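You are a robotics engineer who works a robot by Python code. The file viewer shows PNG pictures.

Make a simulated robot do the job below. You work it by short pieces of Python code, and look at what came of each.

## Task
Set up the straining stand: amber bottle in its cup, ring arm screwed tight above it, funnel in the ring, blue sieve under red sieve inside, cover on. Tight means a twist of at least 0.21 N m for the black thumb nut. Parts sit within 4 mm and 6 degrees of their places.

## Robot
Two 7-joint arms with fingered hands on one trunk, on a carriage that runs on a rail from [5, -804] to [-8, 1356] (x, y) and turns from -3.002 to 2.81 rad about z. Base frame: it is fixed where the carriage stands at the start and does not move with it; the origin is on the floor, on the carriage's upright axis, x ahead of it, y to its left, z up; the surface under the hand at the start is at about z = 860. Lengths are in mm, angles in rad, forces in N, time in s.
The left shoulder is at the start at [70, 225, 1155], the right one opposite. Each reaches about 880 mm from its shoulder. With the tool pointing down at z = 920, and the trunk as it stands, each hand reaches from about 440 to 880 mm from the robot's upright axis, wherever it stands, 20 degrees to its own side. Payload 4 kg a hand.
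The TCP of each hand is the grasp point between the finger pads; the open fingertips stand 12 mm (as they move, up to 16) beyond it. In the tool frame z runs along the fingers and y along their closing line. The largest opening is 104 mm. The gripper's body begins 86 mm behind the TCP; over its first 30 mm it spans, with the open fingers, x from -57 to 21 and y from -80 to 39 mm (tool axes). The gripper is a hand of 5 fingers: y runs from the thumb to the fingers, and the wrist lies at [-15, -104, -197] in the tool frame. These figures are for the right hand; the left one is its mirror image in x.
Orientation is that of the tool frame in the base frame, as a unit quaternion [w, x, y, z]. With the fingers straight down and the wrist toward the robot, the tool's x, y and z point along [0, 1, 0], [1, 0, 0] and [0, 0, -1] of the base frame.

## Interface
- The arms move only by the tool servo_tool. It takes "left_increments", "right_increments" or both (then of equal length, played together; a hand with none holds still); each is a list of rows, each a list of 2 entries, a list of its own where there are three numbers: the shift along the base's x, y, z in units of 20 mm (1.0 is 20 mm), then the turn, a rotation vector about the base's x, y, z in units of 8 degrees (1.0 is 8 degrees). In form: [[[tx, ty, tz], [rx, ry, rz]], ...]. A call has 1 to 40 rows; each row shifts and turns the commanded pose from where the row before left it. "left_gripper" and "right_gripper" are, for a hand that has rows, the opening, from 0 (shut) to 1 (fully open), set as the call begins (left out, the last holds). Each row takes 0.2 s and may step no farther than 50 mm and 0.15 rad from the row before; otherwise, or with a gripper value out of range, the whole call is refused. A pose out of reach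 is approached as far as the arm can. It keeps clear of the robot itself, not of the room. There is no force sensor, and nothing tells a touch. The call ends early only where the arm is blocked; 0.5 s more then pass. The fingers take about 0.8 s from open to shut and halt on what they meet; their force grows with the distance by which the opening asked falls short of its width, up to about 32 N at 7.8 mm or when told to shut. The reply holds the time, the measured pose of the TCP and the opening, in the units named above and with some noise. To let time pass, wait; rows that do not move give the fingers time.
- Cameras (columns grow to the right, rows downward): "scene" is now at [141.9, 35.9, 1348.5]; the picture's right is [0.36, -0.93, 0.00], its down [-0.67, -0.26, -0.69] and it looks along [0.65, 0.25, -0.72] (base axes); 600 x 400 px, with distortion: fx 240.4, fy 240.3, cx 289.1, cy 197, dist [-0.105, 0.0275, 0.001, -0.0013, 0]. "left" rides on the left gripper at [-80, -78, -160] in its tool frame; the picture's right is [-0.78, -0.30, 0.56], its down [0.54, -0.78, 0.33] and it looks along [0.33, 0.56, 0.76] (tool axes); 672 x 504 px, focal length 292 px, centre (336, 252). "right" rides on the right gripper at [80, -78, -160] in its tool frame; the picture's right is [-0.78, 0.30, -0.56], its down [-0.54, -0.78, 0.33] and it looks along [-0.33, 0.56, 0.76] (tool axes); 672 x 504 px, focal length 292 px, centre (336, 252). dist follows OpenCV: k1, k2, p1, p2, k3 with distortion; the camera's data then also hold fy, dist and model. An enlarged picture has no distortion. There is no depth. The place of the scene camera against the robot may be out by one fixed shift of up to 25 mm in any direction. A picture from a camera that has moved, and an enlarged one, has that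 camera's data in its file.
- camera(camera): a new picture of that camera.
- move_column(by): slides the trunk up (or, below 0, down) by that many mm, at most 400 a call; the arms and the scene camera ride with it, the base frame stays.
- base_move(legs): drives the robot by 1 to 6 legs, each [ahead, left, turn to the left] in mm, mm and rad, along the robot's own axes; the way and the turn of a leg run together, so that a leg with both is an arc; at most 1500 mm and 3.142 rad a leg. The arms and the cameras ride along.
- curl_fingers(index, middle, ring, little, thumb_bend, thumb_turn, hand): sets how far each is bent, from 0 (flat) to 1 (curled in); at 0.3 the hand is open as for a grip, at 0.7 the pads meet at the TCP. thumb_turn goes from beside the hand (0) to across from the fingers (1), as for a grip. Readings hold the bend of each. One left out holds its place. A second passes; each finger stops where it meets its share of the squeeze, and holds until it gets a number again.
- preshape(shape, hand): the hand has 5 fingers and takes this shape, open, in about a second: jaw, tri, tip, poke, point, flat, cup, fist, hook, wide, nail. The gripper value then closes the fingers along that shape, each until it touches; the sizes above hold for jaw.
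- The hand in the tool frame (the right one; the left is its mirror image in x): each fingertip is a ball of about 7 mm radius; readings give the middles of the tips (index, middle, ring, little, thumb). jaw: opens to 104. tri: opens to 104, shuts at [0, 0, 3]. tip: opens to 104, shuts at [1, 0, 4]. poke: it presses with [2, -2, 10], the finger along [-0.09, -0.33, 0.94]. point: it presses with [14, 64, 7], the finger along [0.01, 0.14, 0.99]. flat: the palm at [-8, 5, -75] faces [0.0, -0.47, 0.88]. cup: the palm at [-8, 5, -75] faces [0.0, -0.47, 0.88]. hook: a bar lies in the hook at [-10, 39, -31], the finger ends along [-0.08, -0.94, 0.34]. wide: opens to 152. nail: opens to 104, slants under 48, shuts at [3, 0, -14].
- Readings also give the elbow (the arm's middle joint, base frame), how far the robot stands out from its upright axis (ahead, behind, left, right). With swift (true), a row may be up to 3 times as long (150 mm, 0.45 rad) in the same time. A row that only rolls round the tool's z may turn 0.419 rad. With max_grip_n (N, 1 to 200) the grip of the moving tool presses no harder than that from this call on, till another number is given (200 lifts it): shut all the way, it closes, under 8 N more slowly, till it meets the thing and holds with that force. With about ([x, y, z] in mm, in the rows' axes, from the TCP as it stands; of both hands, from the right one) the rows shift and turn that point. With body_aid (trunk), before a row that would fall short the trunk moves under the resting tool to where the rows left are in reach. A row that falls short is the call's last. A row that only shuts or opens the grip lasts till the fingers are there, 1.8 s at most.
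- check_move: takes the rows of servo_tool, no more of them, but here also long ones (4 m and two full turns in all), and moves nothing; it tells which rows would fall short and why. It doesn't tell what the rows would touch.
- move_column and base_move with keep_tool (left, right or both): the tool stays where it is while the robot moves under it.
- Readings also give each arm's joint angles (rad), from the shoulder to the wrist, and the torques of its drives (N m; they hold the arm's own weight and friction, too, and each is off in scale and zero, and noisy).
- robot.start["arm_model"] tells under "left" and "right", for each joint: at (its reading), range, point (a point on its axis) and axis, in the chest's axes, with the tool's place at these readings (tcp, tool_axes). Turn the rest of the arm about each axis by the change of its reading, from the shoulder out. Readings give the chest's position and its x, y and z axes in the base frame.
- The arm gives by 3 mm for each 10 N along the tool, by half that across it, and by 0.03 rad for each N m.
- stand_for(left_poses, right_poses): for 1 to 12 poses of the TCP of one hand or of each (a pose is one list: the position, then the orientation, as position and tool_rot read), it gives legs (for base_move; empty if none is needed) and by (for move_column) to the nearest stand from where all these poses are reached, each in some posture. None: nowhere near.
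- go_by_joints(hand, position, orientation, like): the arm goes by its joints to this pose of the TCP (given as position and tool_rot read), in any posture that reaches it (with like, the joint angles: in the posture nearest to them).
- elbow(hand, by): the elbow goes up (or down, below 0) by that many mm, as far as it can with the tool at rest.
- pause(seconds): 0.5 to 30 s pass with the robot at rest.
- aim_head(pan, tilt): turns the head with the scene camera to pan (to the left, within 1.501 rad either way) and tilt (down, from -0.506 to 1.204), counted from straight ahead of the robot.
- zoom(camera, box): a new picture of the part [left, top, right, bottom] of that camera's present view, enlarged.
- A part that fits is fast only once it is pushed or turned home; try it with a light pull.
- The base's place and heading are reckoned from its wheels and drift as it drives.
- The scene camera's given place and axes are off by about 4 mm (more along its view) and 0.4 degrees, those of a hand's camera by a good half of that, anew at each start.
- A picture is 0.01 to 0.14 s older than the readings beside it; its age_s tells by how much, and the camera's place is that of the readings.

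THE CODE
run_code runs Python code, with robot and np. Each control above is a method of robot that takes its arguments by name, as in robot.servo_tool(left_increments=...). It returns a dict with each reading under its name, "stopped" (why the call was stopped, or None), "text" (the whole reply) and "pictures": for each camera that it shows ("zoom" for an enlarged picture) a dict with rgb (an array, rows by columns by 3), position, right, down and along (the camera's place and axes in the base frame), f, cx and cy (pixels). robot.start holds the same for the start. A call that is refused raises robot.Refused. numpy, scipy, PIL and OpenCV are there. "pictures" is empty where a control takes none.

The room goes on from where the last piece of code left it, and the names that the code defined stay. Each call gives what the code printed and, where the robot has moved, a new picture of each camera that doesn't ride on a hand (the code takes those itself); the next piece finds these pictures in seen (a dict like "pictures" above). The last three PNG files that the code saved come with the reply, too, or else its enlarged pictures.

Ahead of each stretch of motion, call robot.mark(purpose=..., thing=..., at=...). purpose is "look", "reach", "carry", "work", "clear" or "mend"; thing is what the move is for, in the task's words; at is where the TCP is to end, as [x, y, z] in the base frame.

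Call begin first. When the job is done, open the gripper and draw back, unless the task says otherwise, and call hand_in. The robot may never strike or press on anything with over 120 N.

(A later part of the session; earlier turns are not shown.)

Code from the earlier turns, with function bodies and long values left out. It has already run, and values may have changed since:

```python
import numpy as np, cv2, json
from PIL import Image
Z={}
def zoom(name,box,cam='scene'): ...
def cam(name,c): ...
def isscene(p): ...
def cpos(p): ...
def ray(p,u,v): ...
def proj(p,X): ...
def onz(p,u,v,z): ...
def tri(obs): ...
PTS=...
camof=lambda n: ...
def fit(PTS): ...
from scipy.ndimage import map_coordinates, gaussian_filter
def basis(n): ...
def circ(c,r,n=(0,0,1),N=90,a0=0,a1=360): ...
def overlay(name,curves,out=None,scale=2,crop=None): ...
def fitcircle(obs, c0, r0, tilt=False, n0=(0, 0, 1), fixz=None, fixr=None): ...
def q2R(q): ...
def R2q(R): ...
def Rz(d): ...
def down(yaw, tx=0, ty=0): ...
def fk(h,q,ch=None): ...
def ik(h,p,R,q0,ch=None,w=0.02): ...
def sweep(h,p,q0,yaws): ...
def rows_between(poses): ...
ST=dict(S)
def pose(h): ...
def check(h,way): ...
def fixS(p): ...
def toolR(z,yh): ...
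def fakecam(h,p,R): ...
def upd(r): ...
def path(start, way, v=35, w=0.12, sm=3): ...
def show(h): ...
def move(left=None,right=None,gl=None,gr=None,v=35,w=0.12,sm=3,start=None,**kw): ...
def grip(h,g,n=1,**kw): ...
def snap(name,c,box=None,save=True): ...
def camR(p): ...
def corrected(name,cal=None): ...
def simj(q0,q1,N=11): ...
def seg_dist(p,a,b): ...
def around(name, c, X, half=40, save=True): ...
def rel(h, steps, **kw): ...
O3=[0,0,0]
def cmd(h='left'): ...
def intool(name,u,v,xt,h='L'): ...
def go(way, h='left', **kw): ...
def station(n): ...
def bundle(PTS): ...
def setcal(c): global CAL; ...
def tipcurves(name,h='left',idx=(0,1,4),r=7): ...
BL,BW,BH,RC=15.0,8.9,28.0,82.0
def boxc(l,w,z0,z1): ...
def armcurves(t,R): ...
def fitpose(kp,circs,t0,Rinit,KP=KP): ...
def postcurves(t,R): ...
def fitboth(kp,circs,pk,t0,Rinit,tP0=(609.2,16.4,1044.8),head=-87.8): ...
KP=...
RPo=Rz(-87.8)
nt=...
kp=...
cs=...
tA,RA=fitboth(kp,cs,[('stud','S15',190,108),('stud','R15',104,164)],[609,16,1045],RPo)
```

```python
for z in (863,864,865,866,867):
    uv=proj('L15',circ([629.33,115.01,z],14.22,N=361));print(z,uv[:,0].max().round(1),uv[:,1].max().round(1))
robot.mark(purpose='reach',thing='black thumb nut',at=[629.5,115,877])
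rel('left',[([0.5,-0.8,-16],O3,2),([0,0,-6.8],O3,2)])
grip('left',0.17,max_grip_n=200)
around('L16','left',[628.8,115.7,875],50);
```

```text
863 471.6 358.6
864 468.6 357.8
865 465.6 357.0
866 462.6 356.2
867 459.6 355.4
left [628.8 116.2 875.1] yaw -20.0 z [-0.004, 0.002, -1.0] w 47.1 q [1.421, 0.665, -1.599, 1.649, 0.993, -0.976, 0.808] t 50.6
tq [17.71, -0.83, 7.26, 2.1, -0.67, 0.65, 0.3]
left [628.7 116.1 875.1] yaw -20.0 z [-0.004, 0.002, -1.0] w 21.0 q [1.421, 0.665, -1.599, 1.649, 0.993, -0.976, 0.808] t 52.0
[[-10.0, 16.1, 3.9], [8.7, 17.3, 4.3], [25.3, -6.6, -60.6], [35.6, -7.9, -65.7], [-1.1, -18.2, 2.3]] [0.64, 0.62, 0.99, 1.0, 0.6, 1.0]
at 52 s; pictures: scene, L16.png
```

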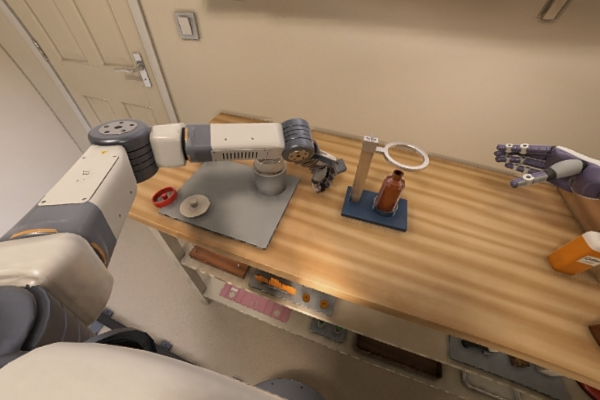

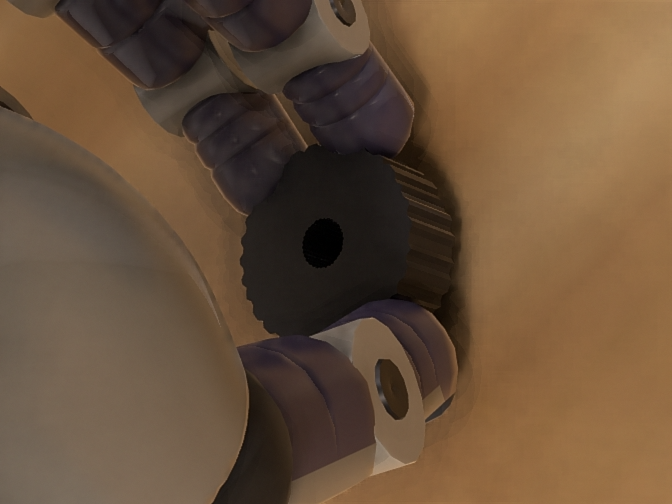

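```python
robot.mark(purpose='carry',thing='black thumb nut',at=[609.3,16.5,1090])
r=check('left',[([626,105,1060],down(10)),([609.3,16.5,1112],down(45)),([609.3,16.5,1085],down(45)),([609.3,16.5,1085],down(0)),([609.3,16.5,1085],down(-60)),([609.3,16.5,1085],down(-90)),([609.3,16.5,1085],down(-105)),([609.3,16.5,1085],down(-120))])
go([([629,116,910],down(-20),18),([628,112,990],down(-12)),([624,95,1090],down(20)),([614,40,1118],down(40),28),([609.3,17,1114],down(45),18),([609.3,17,1101],down(45),10)])
print(ST['left_fingertips'],cmd())
around('L17','left',[609,16,1090],50);around('S17','scene',[609,16,1090],34);around('R17','right',[609,16,1090],42);
```

```text
every row is in reach
left fingertips at the last pose, as now bent (base frame): [[594.0, 6.0, 1084.0], [609.0, -4.0, 1083.0], [635.0, 8.0, 1148.0], [645.0, 4.0, 1153.0], [618.0, 31.0, 1085.0]]
left [ 607.6   17.1 1101.6] yaw 44.6 z [0.003, 0.001, -1.0] w 21.1 q [1.953, 0.112, -1.681, 1.311, 1.339, -1.833, 1.871] t 55.9
[[-9.7, 15.7, 3.4], [10.5, 17.1, 4.7], [25.1, -3.6, -65.7], [37.0, -6.0, -70.7], [0.5, -18.2, 2.1]] [ 609.66   16.9  1100.17]
at 56 s; pictures: scene, L17.png, S17.png, R17.png
```

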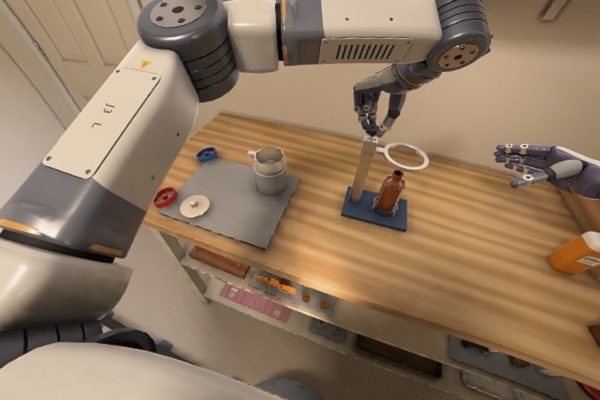

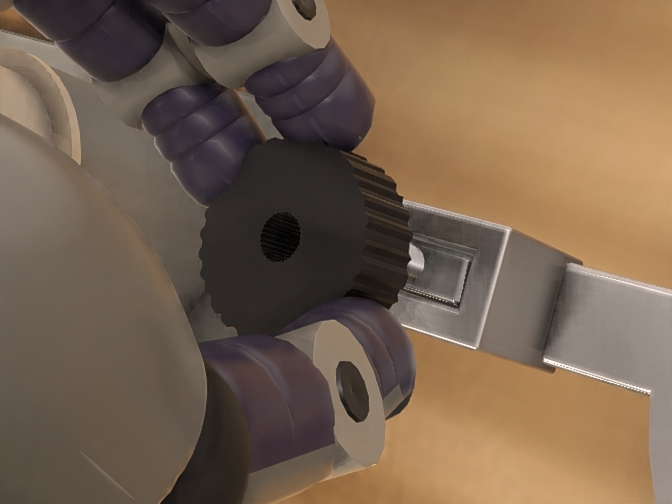

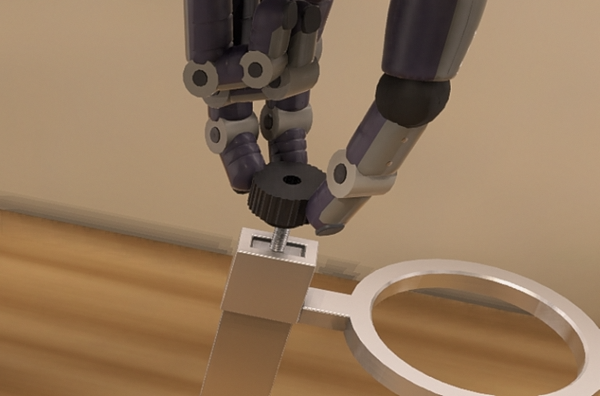

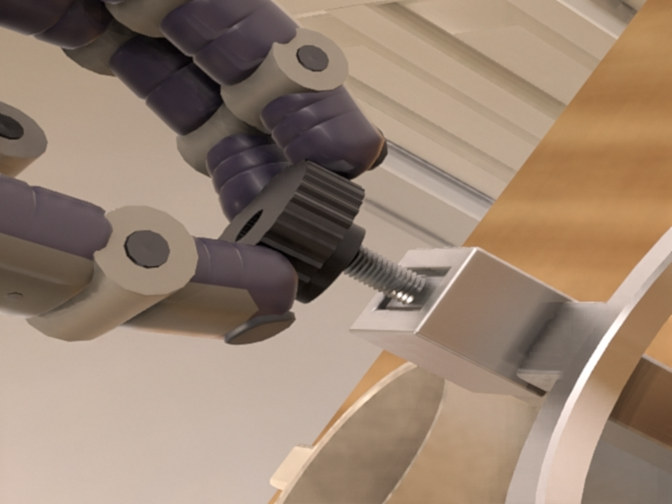

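```python
def shifts(obs,t,R,K):
    sh={}
    for k,pn,u,v in obs: sh.setdefault(pn,[]).append(np.array([u,v])-proj(pn,R@np.array(K[k])+t))
    for pn in sh:
        m=np.mean(sh[pn],0);print(pn,m,np.std(sh[pn],0));Z[pn]['cx']+=m[0];Z[pn]['cy']+=m[1]
ARM=(tA.copy(),RA.copy())
shifts([('Ct','L17',511,229),('Dt','L17',476,349),('At','S17',237,252),('Dt','S17',315,265),('Bt','S17',242,228),('Ct','S17',319,241),('Ct','R17',477,248),('Dt','R17',416,333),('At','R17',351,329),('Bt','R17',408,251)],*ARM,KP)
nc,_=tri([('L17',280.5,237),('S17',292,180),('R17',250,225)]);print(nc,_)
STUD=np.array([609.3,16.5,1087.])
def nutcurves(c,n=(0,0,1)):
    n=np.array(n,float);n/=np.linalg.norm(n)
    return [circ(c,14.2,n),circ(c-11.5*n,14.2,n),circ(c-15*n,7,n),circ(c,3.3,n),circ(STUD,2),circ(STUD-[0,0,2],3),circ(STUD-[0,0,14],3)]
for n in('L17','S17','R17'): overlay(n,nutcurves(nc),scale=3,crop=(170,110,470,350))
```

```text
L17 [14.78 -3.61] [1.55 0.31]
S17 [-0.17  1.21] [1.17 0.33]
R17 [-3.67 -3.89] [1.33 1.73]
[ 607.1    18.35 1103.04] [0.18 0.2  0.04]
at 56 s; pictures: ov_L17.png, ov_S17.png, ov_R17.png
```

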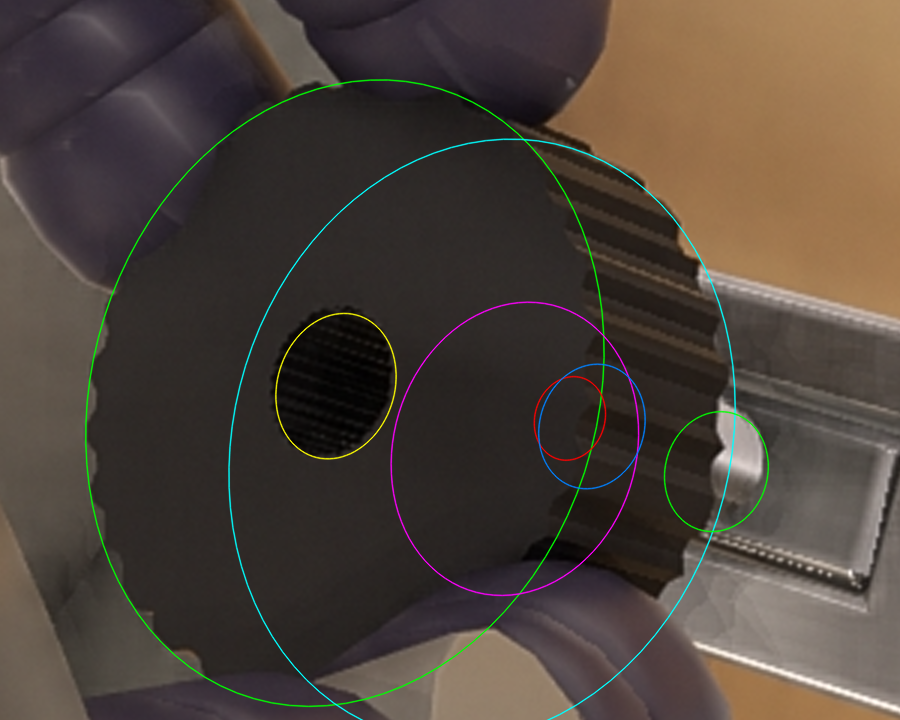

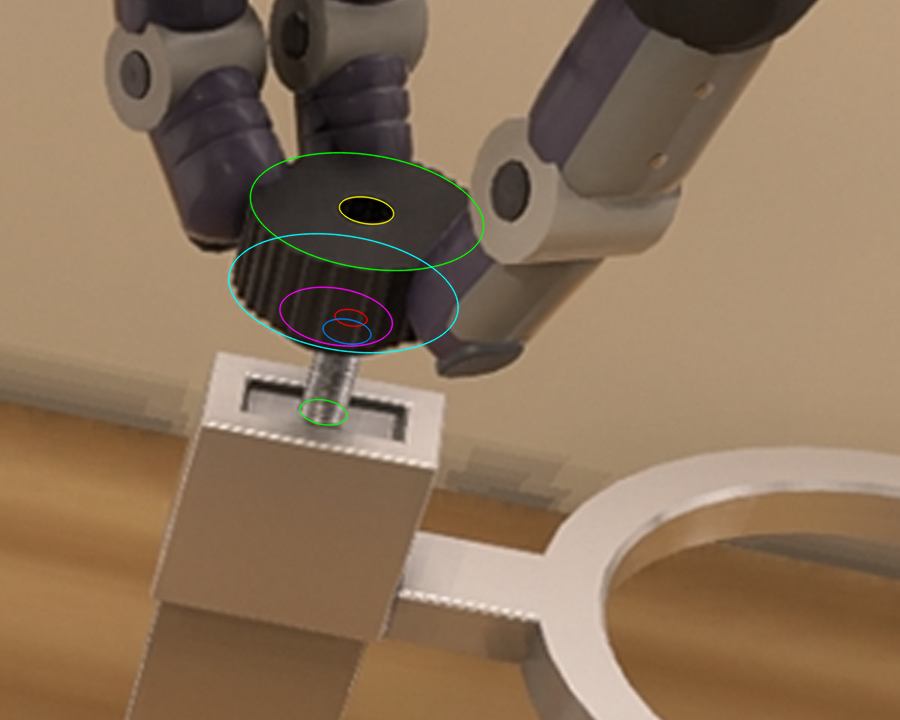

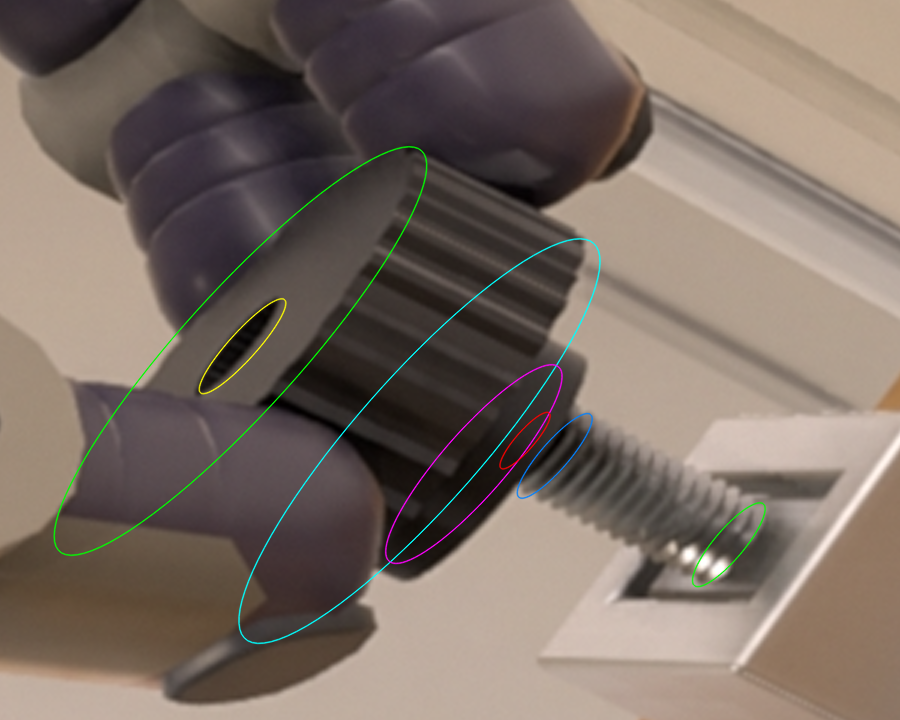

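```python
p17,R17=pose('left')
rel('left',[([1.6,-1.7,0.8],O3,2)])
print(ST['left_fingertips'],cmd(),'moved',pose('left')[0]-p17)
around('L18','left',[609,16,1090],50);around('S18','scene',[609,16,1090],34);around('R18','right',[609,16,1090],42);
```

```text
left [ 610.6   16.4 1100.2] yaw 44.6 z [0.001, 0.002, -1.0] w 20.2 q [1.95, 0.106, -1.682, 1.299, 1.337, -1.829, 1.864] t 56.7
tq [18.77, 0.75, 5.61, -0.75, -0.92, -0.17, 0.24]
[[-9.2, 14.9, 4.3], [10.5, 17.1, 4.7], [25.1, -3.6, -65.7], [37.0, -6.0, -70.7], [0.1, -19.2, 3.1]] [ 611.08   15.16 1101.13] moved [ 3.  -0.7 -1.4]
at 57 s; pictures: scene, L18.png, S18.png, R18.png
```

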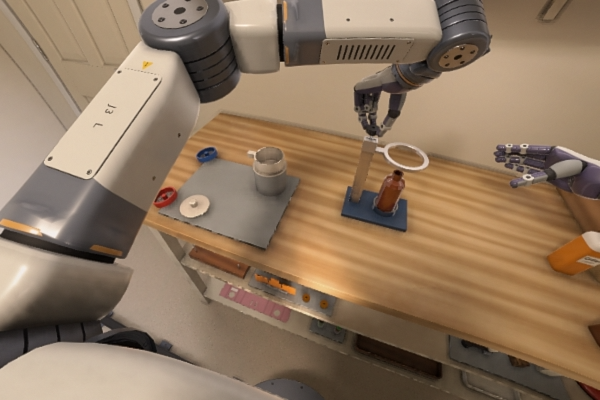

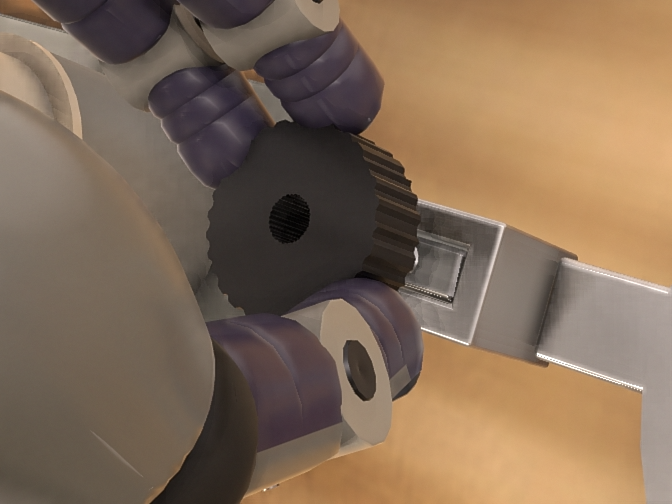

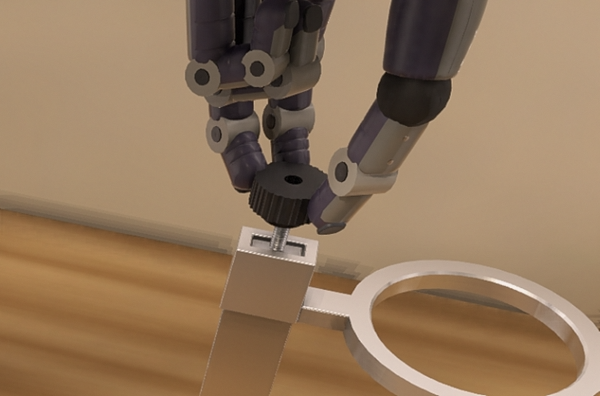

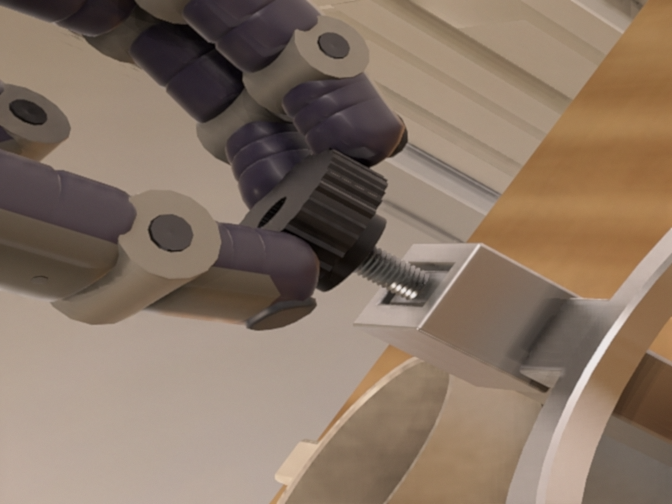

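```python
shifts([('Ct','L18',503,224),('Dt','L18',469,344),('At','S18',237,251),('Dt','S18',315,264),('Bt','S18',242,227),('Ct','S18',319,240),('Ct','R18',481,243),('Dt','R18',420,328),('At','R18',355,324),('Bt','R18',412,246)],*ARM,KP)
nc,_=tri([('L18',289.5,218.5),('S18',293.5,179.5),('R18',273,212)]);print(nc,_)
def nutcurves(c,n=(0,0,1)):
    n=np.array(n,float);n/=np.linalg.norm(n)
    return [circ(c,14.1,n),circ(c-11*n,14.1,n),circ(c-16*n,7.2,n),circ(c,3.3,n),circ(STUD,2),circ(STUD-[0,0,2],3),circ(STUD-[0,0,14],3)]
for n in('S18','R18'): overlay(n,nutcurves(nc),scale=3,crop=(170,110,470,350))
```

```text
L18 [ 6.86 -7.54] [1.04 0.57]
S18 [-0.08  0.67] [1.14 0.32]
R18 [-3.26 -4.53] [1.37 1.73]
[ 609.72   17.71 1101.52] [0.16 0.12 0.11]
at 57 s; pictures: ov_S18.png, ov_R18.png
```

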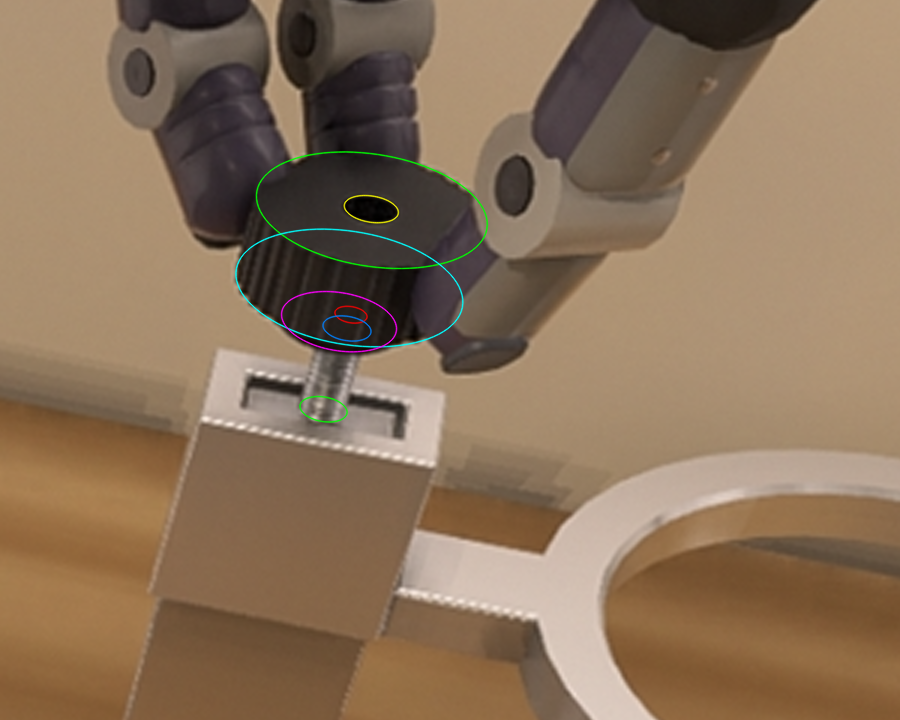

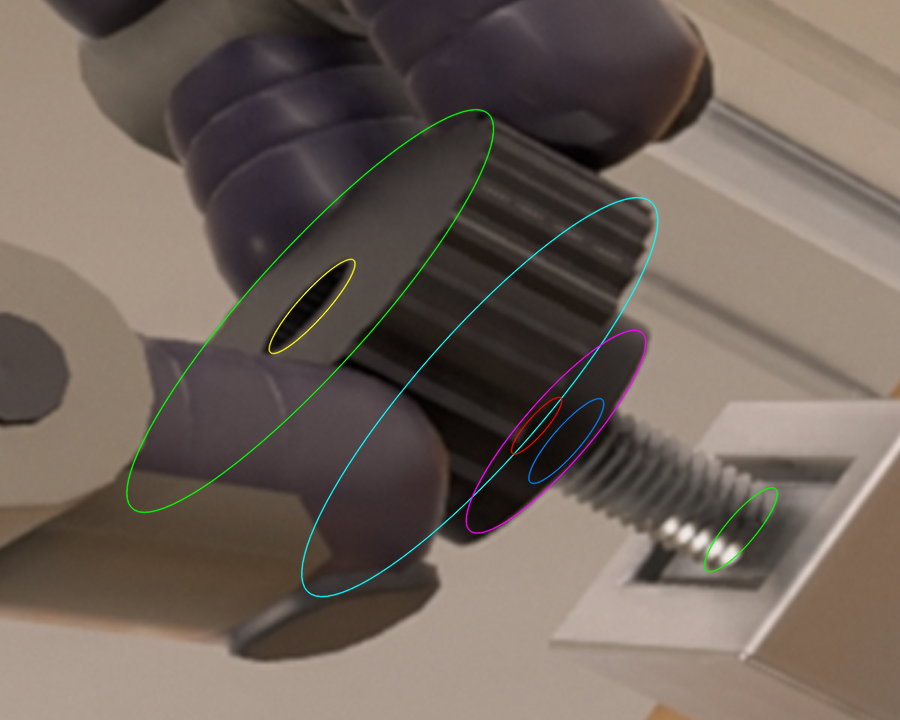

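```python
rel('left',[([-0.5,-0.6,-1],O3,1),([0,0,-4],O3,3)])
print(ST['left_fingertips'],cmd())
around('L19','left',[609,16,1090],50);around('S19','scene',[609,16,1090],34);around('R19','right',[609,16,1090],42);
```

```text
left [ 610.7   14.4 1096.8] yaw 44.6 z [0.001, 0.002, -1.0] w 20.5 q [1.943, 0.105, -1.682, 1.302, 1.332, -1.827, 1.871] t 58.1
tq [18.57, 0.1, 5.63, -0.67, -0.79, -0.11, 0.19]
[[-9.2, 14.9, 4.3], [10.5, 17.1, 4.7], [25.1, -3.6, -65.7], [37.0, -6.0, -70.7], [0.1, -18.6, 3.9]] [ 610.6    14.47 1096.29]
at 58 s; pictures: scene, L19.png, S19.png, R19.png
```

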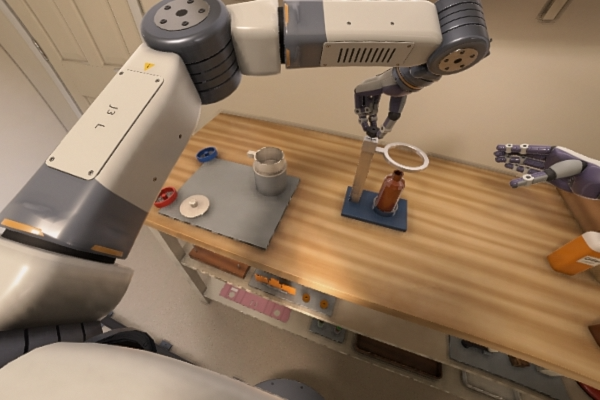

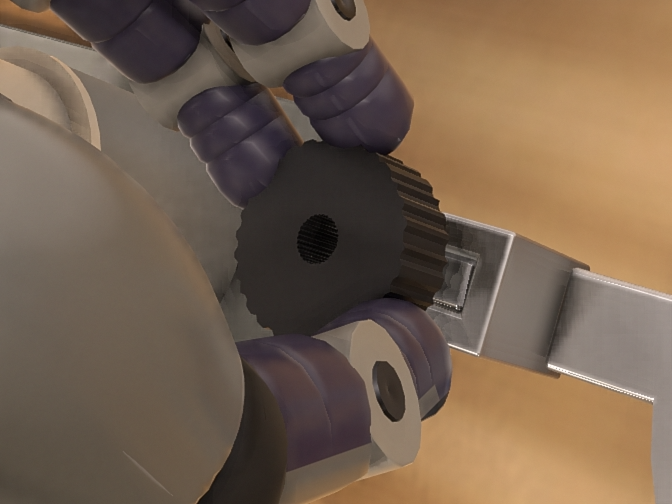

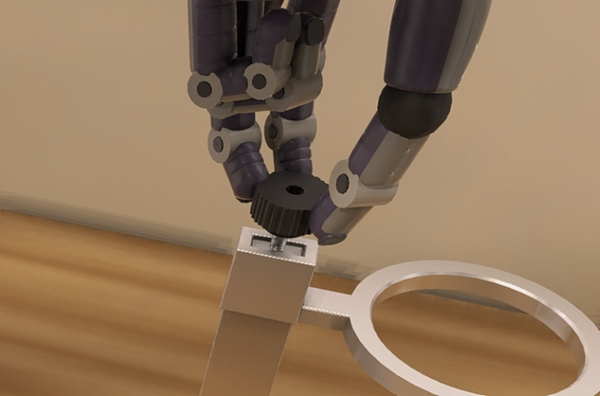

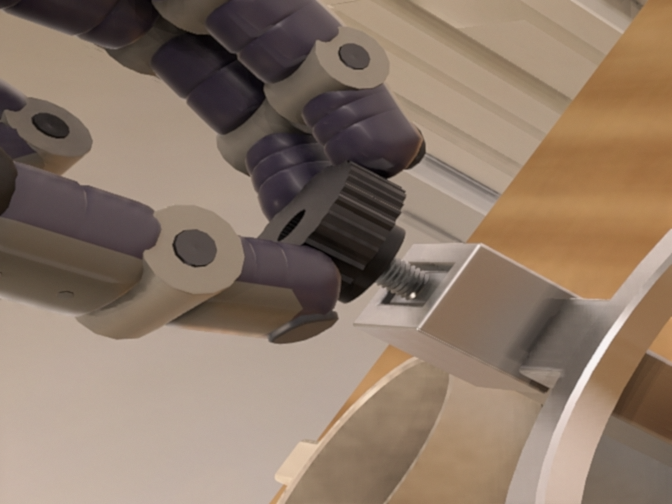

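```python
rel('left',[([-0.3,0.6,-7.5],O3,4)])
print(ST['left_fingertips'],cmd())
around('L20','left',[609,16,1085],50);around('S20','scene',[609,16,1090],34);around('R20','right',[609,16,1090],42);
```

```text
left [ 611.2   14.7 1091.6] yaw 44.6 z [0.005, 0.002, -1.0] w 21.7 q [1.934, 0.108, -1.684, 1.316, 1.323, -1.824, 1.883] t 59.4
tq [15.76, -0.52, 5.14, 0.44, 0.22, -0.36, 0.05]
[[-9.2, 14.9, 4.3], [8.6, 17.8, 4.8], [25.1, -3.6, -65.7], [37.0, -6.0, -70.7], [-0.4, -18.0, 2.1]] [ 610.19   15.24 1089.18]
at 59 s; pictures: scene, L20.png, S20.png, R20.png
```

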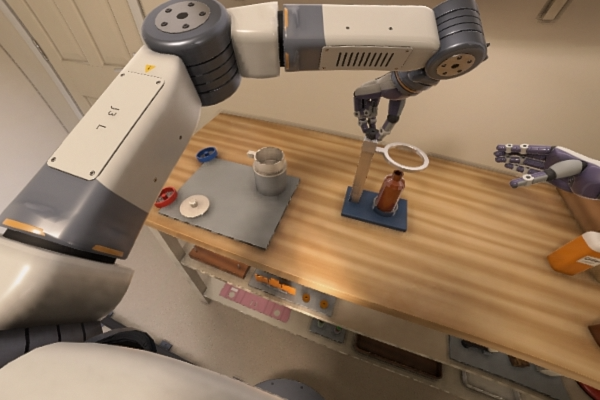

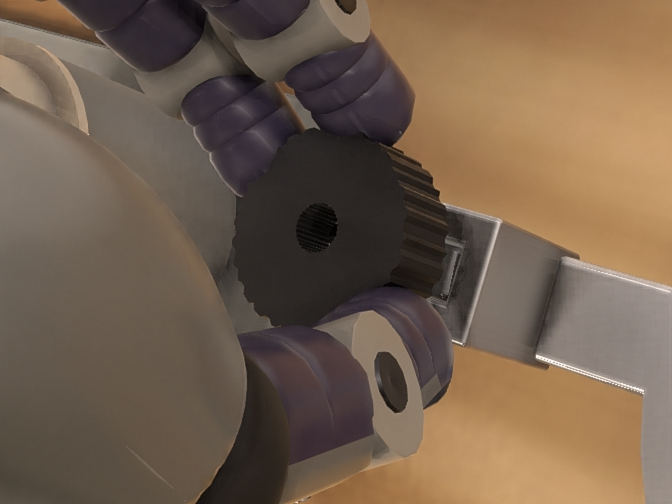

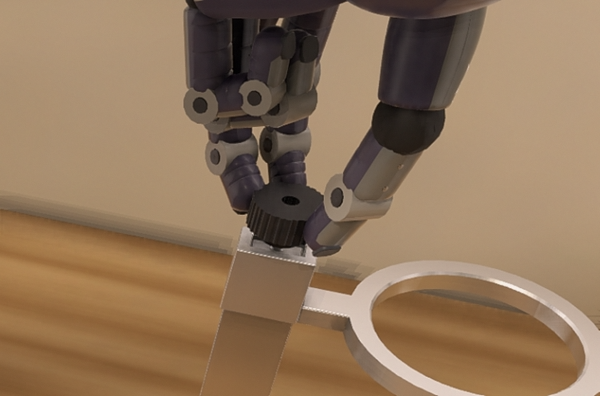

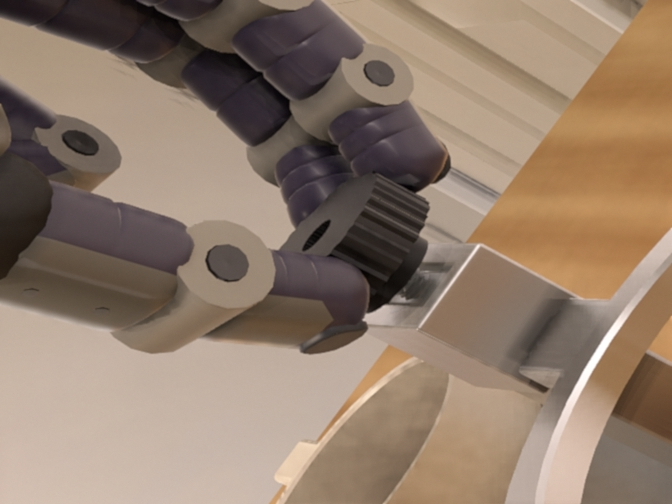

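```python
robot.mark(purpose='work',thing='black thumb nut',at=[609.4,16.3,1088])
def nutlook(tag):
    around('L'+tag,'left',[609,16,1085],50);around('S'+tag,'scene',[609,16,1090],34);around('R'+tag,'right',[609,16,1090],42)
    print(ST['left_fingertips'],'cmd',cmd())
rel('left',[(O3,[0,0,-4],1),([0,0,-0.3],[0,0,-72],9),(O3,[0,0,-4],1)],about=[-1.0,1.2,0])
nutlook('21')
```

```text
left [ 606.9   15.  1091.1] yaw -35.1 z [0.004, -0.003, -1.0] w 21.3 q [1.824, 0.468, -1.527, 1.553, 1.477, -1.159, 0.536] t 62.1
tq [16.42, -0.43, 5.7, 0.24, -0.55, 0.7, 0.19]
[[-7.9, 15.0, 2.8], [9.6, 16.7, 3.2], [25.1, -3.6, -65.7], [37.0, -6.0, -70.7], [-0.4, -18.0, 2.1]] cmd [ 608.34   14.83 1088.94]
at 62 s; pictures: scene, L21.png, S21.png, R21.png
```

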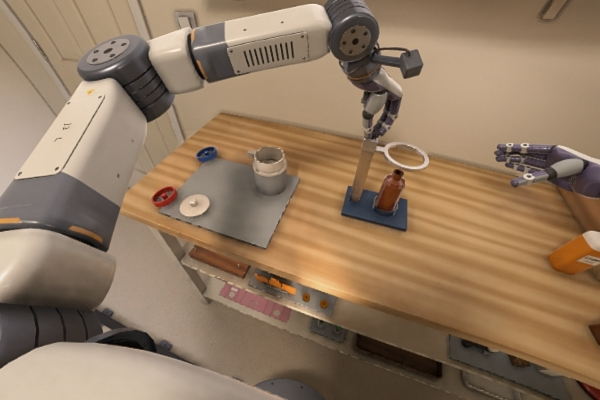

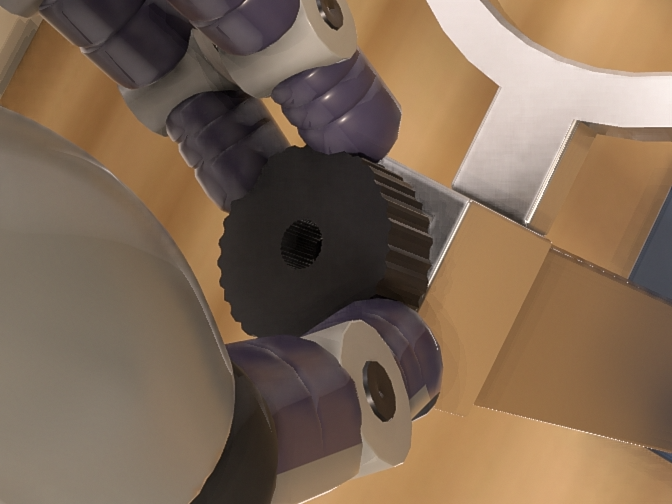

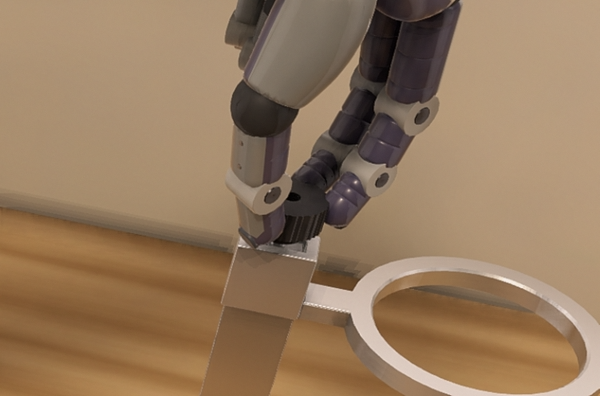

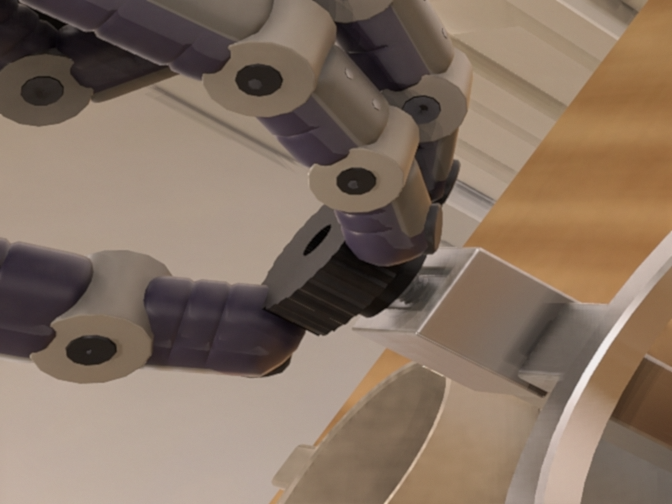

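```python
c=cmd();ab=np.r_[np.array([609.4,16.3])-c[:2],0];print(ab)
rel('left',[(O3,[0,0,-4],1),([0,0,-0.3],[0,0,-72],9),(O3,[0,0,-4],1)],about=ab.tolist())
nutlook('22')
```

```text
[1.06 1.47 0.  ]
left [ 606.5   17.8 1090.6] yaw -115.3 z [-0.003, -0.005, -1.0] w 21.0 q [1.665, 0.185, -1.25, 0.819, 2.049, -1.709, -1.239] t 64.8
tq [18.84, -1.85, 4.47, 3.13, 0.58, 0.86, 0.19]
[[-8.2, 14.2, 3.1], [9.6, 16.5, 4.6], [25.1, -3.6, -65.7], [37.0, -6.0, -70.7], [0.4, -18.5, 2.6]] cmd [ 607.19   16.79 1089.19]
at 65 s; pictures: scene, L22.png, S22.png, R22.png
```

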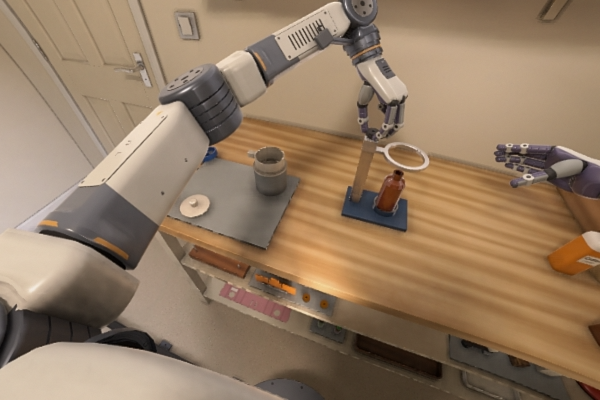

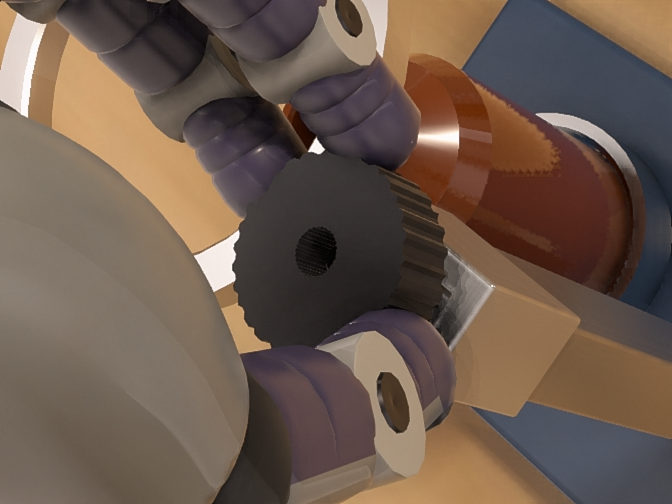

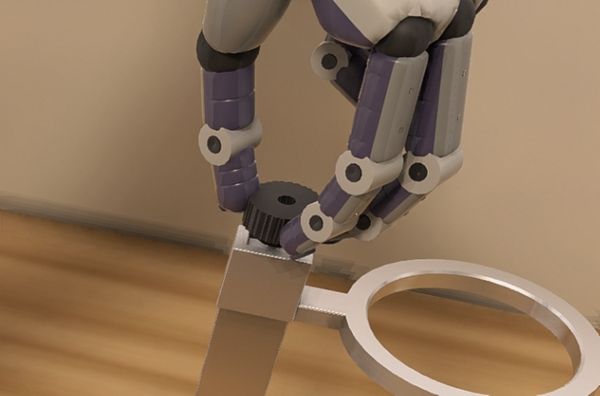

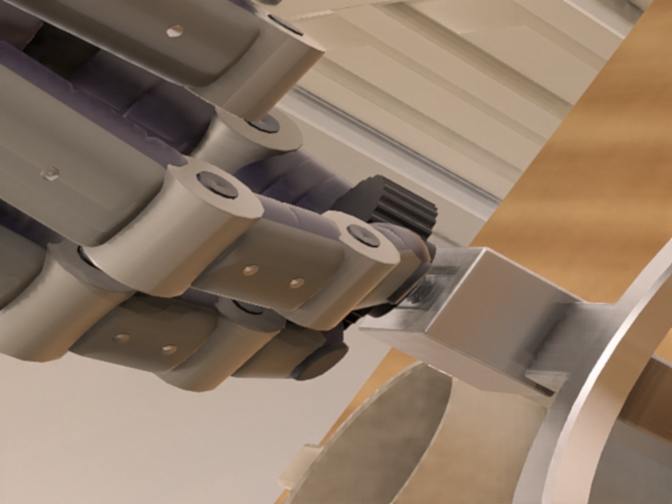

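```python
def yawnow():
    y=pose('left')[1][:,1];return np.degrees(np.arctan2(y[1],y[0]))
def rollrows(total,peak,dp=(0,0,0)):
    n=int(np.ceil(abs(total)/peak))+1;wts=np.ones(n);wts[0]=wts[-1]=0.5;wts/=wts.sum()
    return [(np.array(dp)*a,[0,0,total*a],1) for a in wts]
AX=np.array([609.3,16.5])
c=cmd();d=np.r_[AX-c[:2],0.6]
rel('left',[(O3,O3,1),(d,O3,1)]+rollrows(160,16),left_gripper=0.36)
nutlook('23')
```

```text
left [ 610.    16.9 1089.4] yaw 45.0 z [0.001, -0.003, -1.0] w 39.6 q [1.95, 0.113, -1.717, 1.323, 1.353, -1.801, 1.895] t 68.6
tq [18.42, 1.11, 5.47, -0.16, -0.78, -0.12, 0.18]
[[-9.0, 25.5, 3.3], [9.3, 26.1, 3.3], [26.6, -7.4, -55.7], [36.9, -9.1, -60.4], [-0.8, -26.7, 3.0]] cmd [ 609.94   16.84 1089.13]
at 69 s; pictures: scene, L23.png, S23.png, R23.png
```

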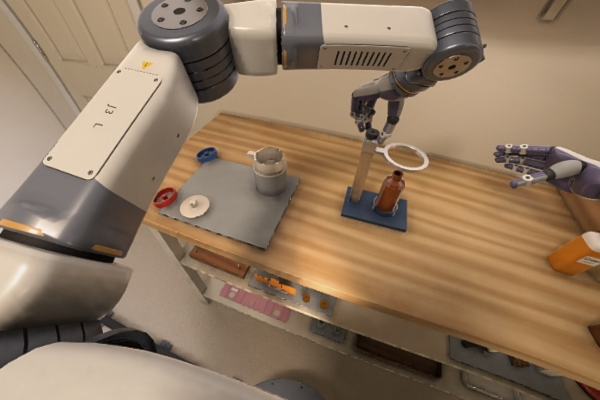

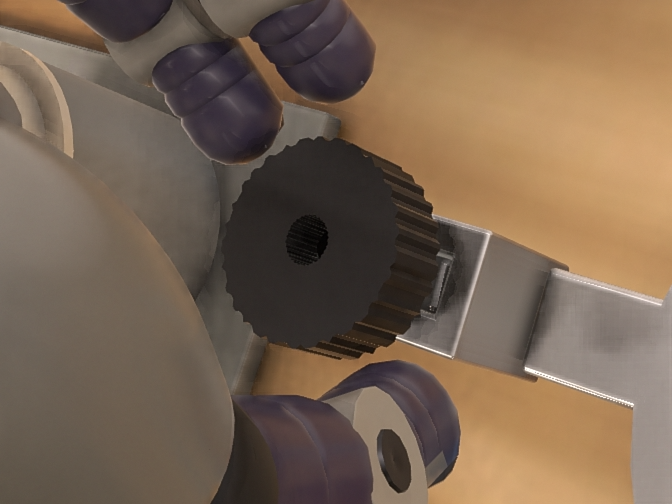

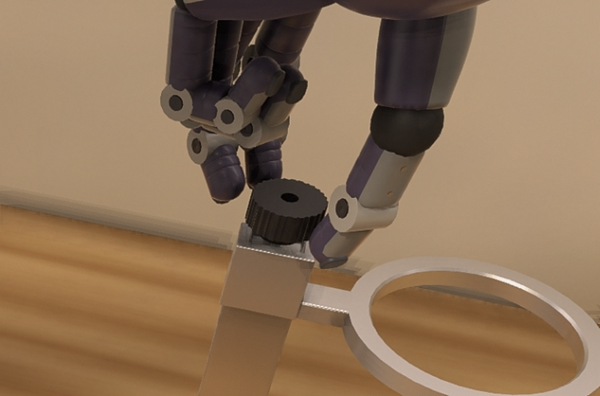

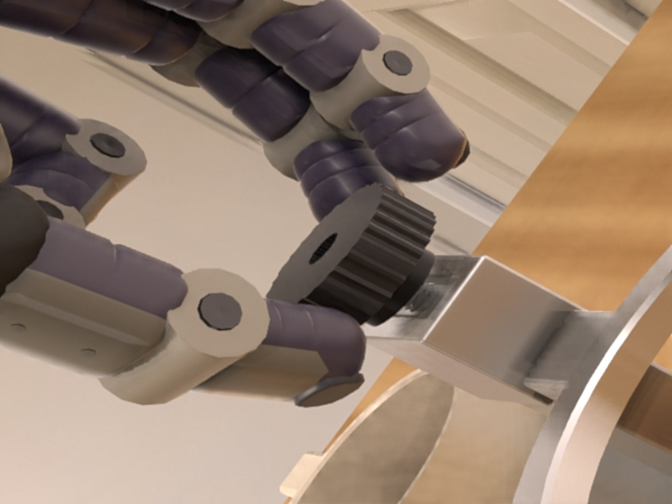

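```python
def darkblob(name,uv,half=26):
    g=Z[name]['rgb'].astype(float).mean(2);u,v=int(uv[0]),int(uv[1])
    sub=gaussian_filter(g,0.8)[v-half:v+half+1,u-half:u+half+1]
    lo=np.percentile(sub,2);hi=np.percentile(sub,70);m=(sub<(lo+hi)/2).astype(np.uint8)
    n,lab=cv2.connectedComponents(m);l=lab[half,half];ys,xs=np.nonzero(lab==l)
    return np.array([xs.mean()+u-half,ys.mean()+v-half])
def rectify(name,c,ax_u,ax_v,su,sv,px=12):
    # picture of the plane through c, px pixels to the mm
    U,V=np.meshgrid(np.arange(-su*px,su*px)/px,np.arange(-sv*px,sv*px)/px)
    X=np.array(c)+U[...,None]*np.array(ax_u)+V[...,None]*np.array(ax_v)
    uv=proj(name,X.reshape(-1,3)).reshape(U.shape+(2,)).astype(np.float32)
    return cv2.remap(Z[name]['rgb'],uv[...,0],uv[...,1],cv2.INTER_CUBIC)
def strip(names,out,c=(609.3,16.5,1078),su=20,sv=20,px=10):
    ims=[]
    for n in names:
        d=np.array(c)-Z[n]['position'];d[2]=0;d/=np.linalg.norm(d)
        im=rectify(n,c,[d[1],-d[0],0],[0,0,-1],su,sv,px);im=(255*(im/255.)**0.6).astype(np.uint8)
        for k in range(0,2*sv*px,5*px): im[k,:12]=(0,255,0)
        ims.append(im)
    Image.fromarray(np.hstack(ims)).save(out+'.png')
strip(['R20','R21','R23'],'stripR');strip(['S20','S22','S23'],'stripS')
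for t,l,s,r in(('20',(317,228),(290,201),(317,235)),('23',(307,240),(290,197),(323,248))):
    s=darkblob('S'+t,s,12);r=darkblob('R'+t,r,20);print(t,s,r,tri([('S'+t,*s),('R'+t,*r)]))
```

```text
20 [290.01 200.08] [316.25 234.88] (array([ 609.67,   16.8 , 1093.43]), array([0.7, 0.7]))
23 [289.05 197.11] [322.79 248.21] (array([ 608.74,   17.09, 1092.35]), array([0.35, 0.35]))
at 69 s; pictures: stripR.png, stripS.png
```

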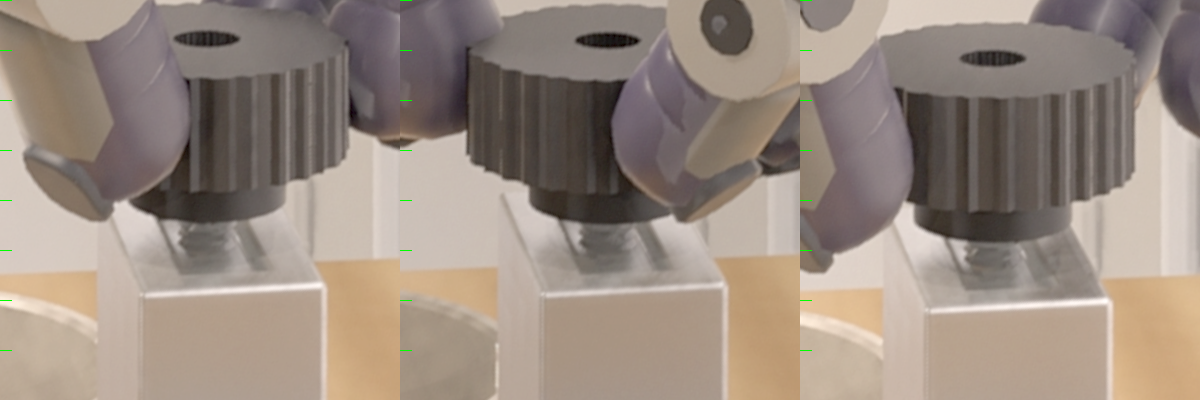

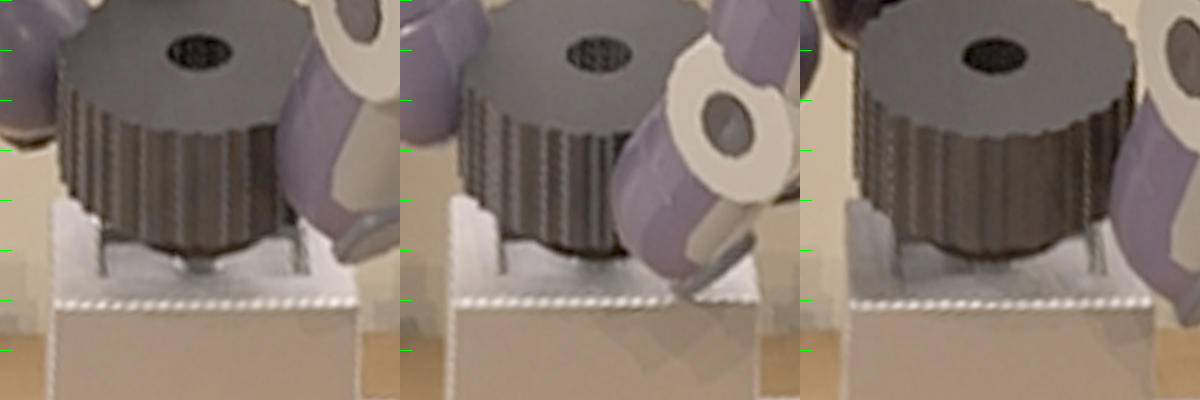

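```python
def stroke(g=0.17,deg=160,peak=12,dz=-0.5):
    c=cmd();d=np.r_[AX-c[:2],0];d[np.abs(d)<0.6]=0
    rel('left',[(d,O3,1),(O3,O3,1)]+rollrows(-deg,peak,(0,0,dz)),left_gripper=g);print(ST['left_fingertips'])
def back(to=45):
    rel('left',[(O3,O3,2)]+rollrows(to-yawnow(),18),left_gripper=0.36)
def quiet(tag):
    around('L'+tag,'left',[609,16,1085],50,save=False);around('S'+tag,'scene',[609,16,1090],34,save=False);around('R'+tag,'right',[609,16,1090],42,save=False)
robot.mark(purpose='work',thing='black thumb nut',at=[609.3,16.5,1088])
stroke();quiet('24');back();quiet('25')
stroke();quiet('26');back();quiet('27')
strip(['R23','R25','R27'],'stripR');strip(['S23','S25','S27'],'stripS')
Image.fromarray(np.hstack([Z['L24']['rgb'],Z['L26']['rgb']])).save('Lpair.png');print(cmd())
```

```text
left [ 609.4   15.7 1088.2] yaw -115.4 z [-0.008, -0.006, -1.0] w 21.2 q [1.677, 0.175, -1.278, 0.792, 2.073, -1.707, -1.257] t 72.9
tq [21.38, -1.39, 4.88, 3.06, 0.83, 0.15, 0.29]
[[-9.4, 16.1, 4.0], [9.0, 14.9, 3.2], [24.9, -4.8, -65.9], [37.4, -6.6, -70.7], [-0.1, -19.0, 2.7]]
left [ 609.5   18.5 1089.7] yaw 45.2 z [0.003, 0.003, -1.0] w 37.9 q [1.977, 0.106, -1.754, 1.325, 1.388, -1.782, 1.904] t 76.6
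tq [18.69, 0.68, 4.93, -0.96, -0.91, -0.33, 0.21]
left [ 609.5   16.3 1089. ] yaw -115.1 z [0.0, -0.008, -1.0] w 21.2 q [1.674, 0.183, -1.278, 0.808, 2.072, -1.696, -1.251] t 81.1
tq [20.2, -2.31, 4.96, 3.86, 1.26, -0.06, 0.38]
[[-8.3, 16.9, 2.5], [9.1, 16.1, 3.4], [25.5, -3.8, -66.2], [37.0, -5.3, -70.7], [0.1, -18.2, 3.5]]
left [ 608.3   17.1 1090.5] yaw 45.4 z [0.002, 0.004, -1.0] w 37.4 q [1.995, 0.101, -1.782, 1.319, 1.414, -1.766, 1.909] t 84.8
tq [18.59, 0.66, 5.41, -1.46, -0.71, -0.21, 0.14]
[ 608.65   16.71 1089.07]
at 85 s; pictures: scene, stripR.png, stripS.png, Lpair.png
```

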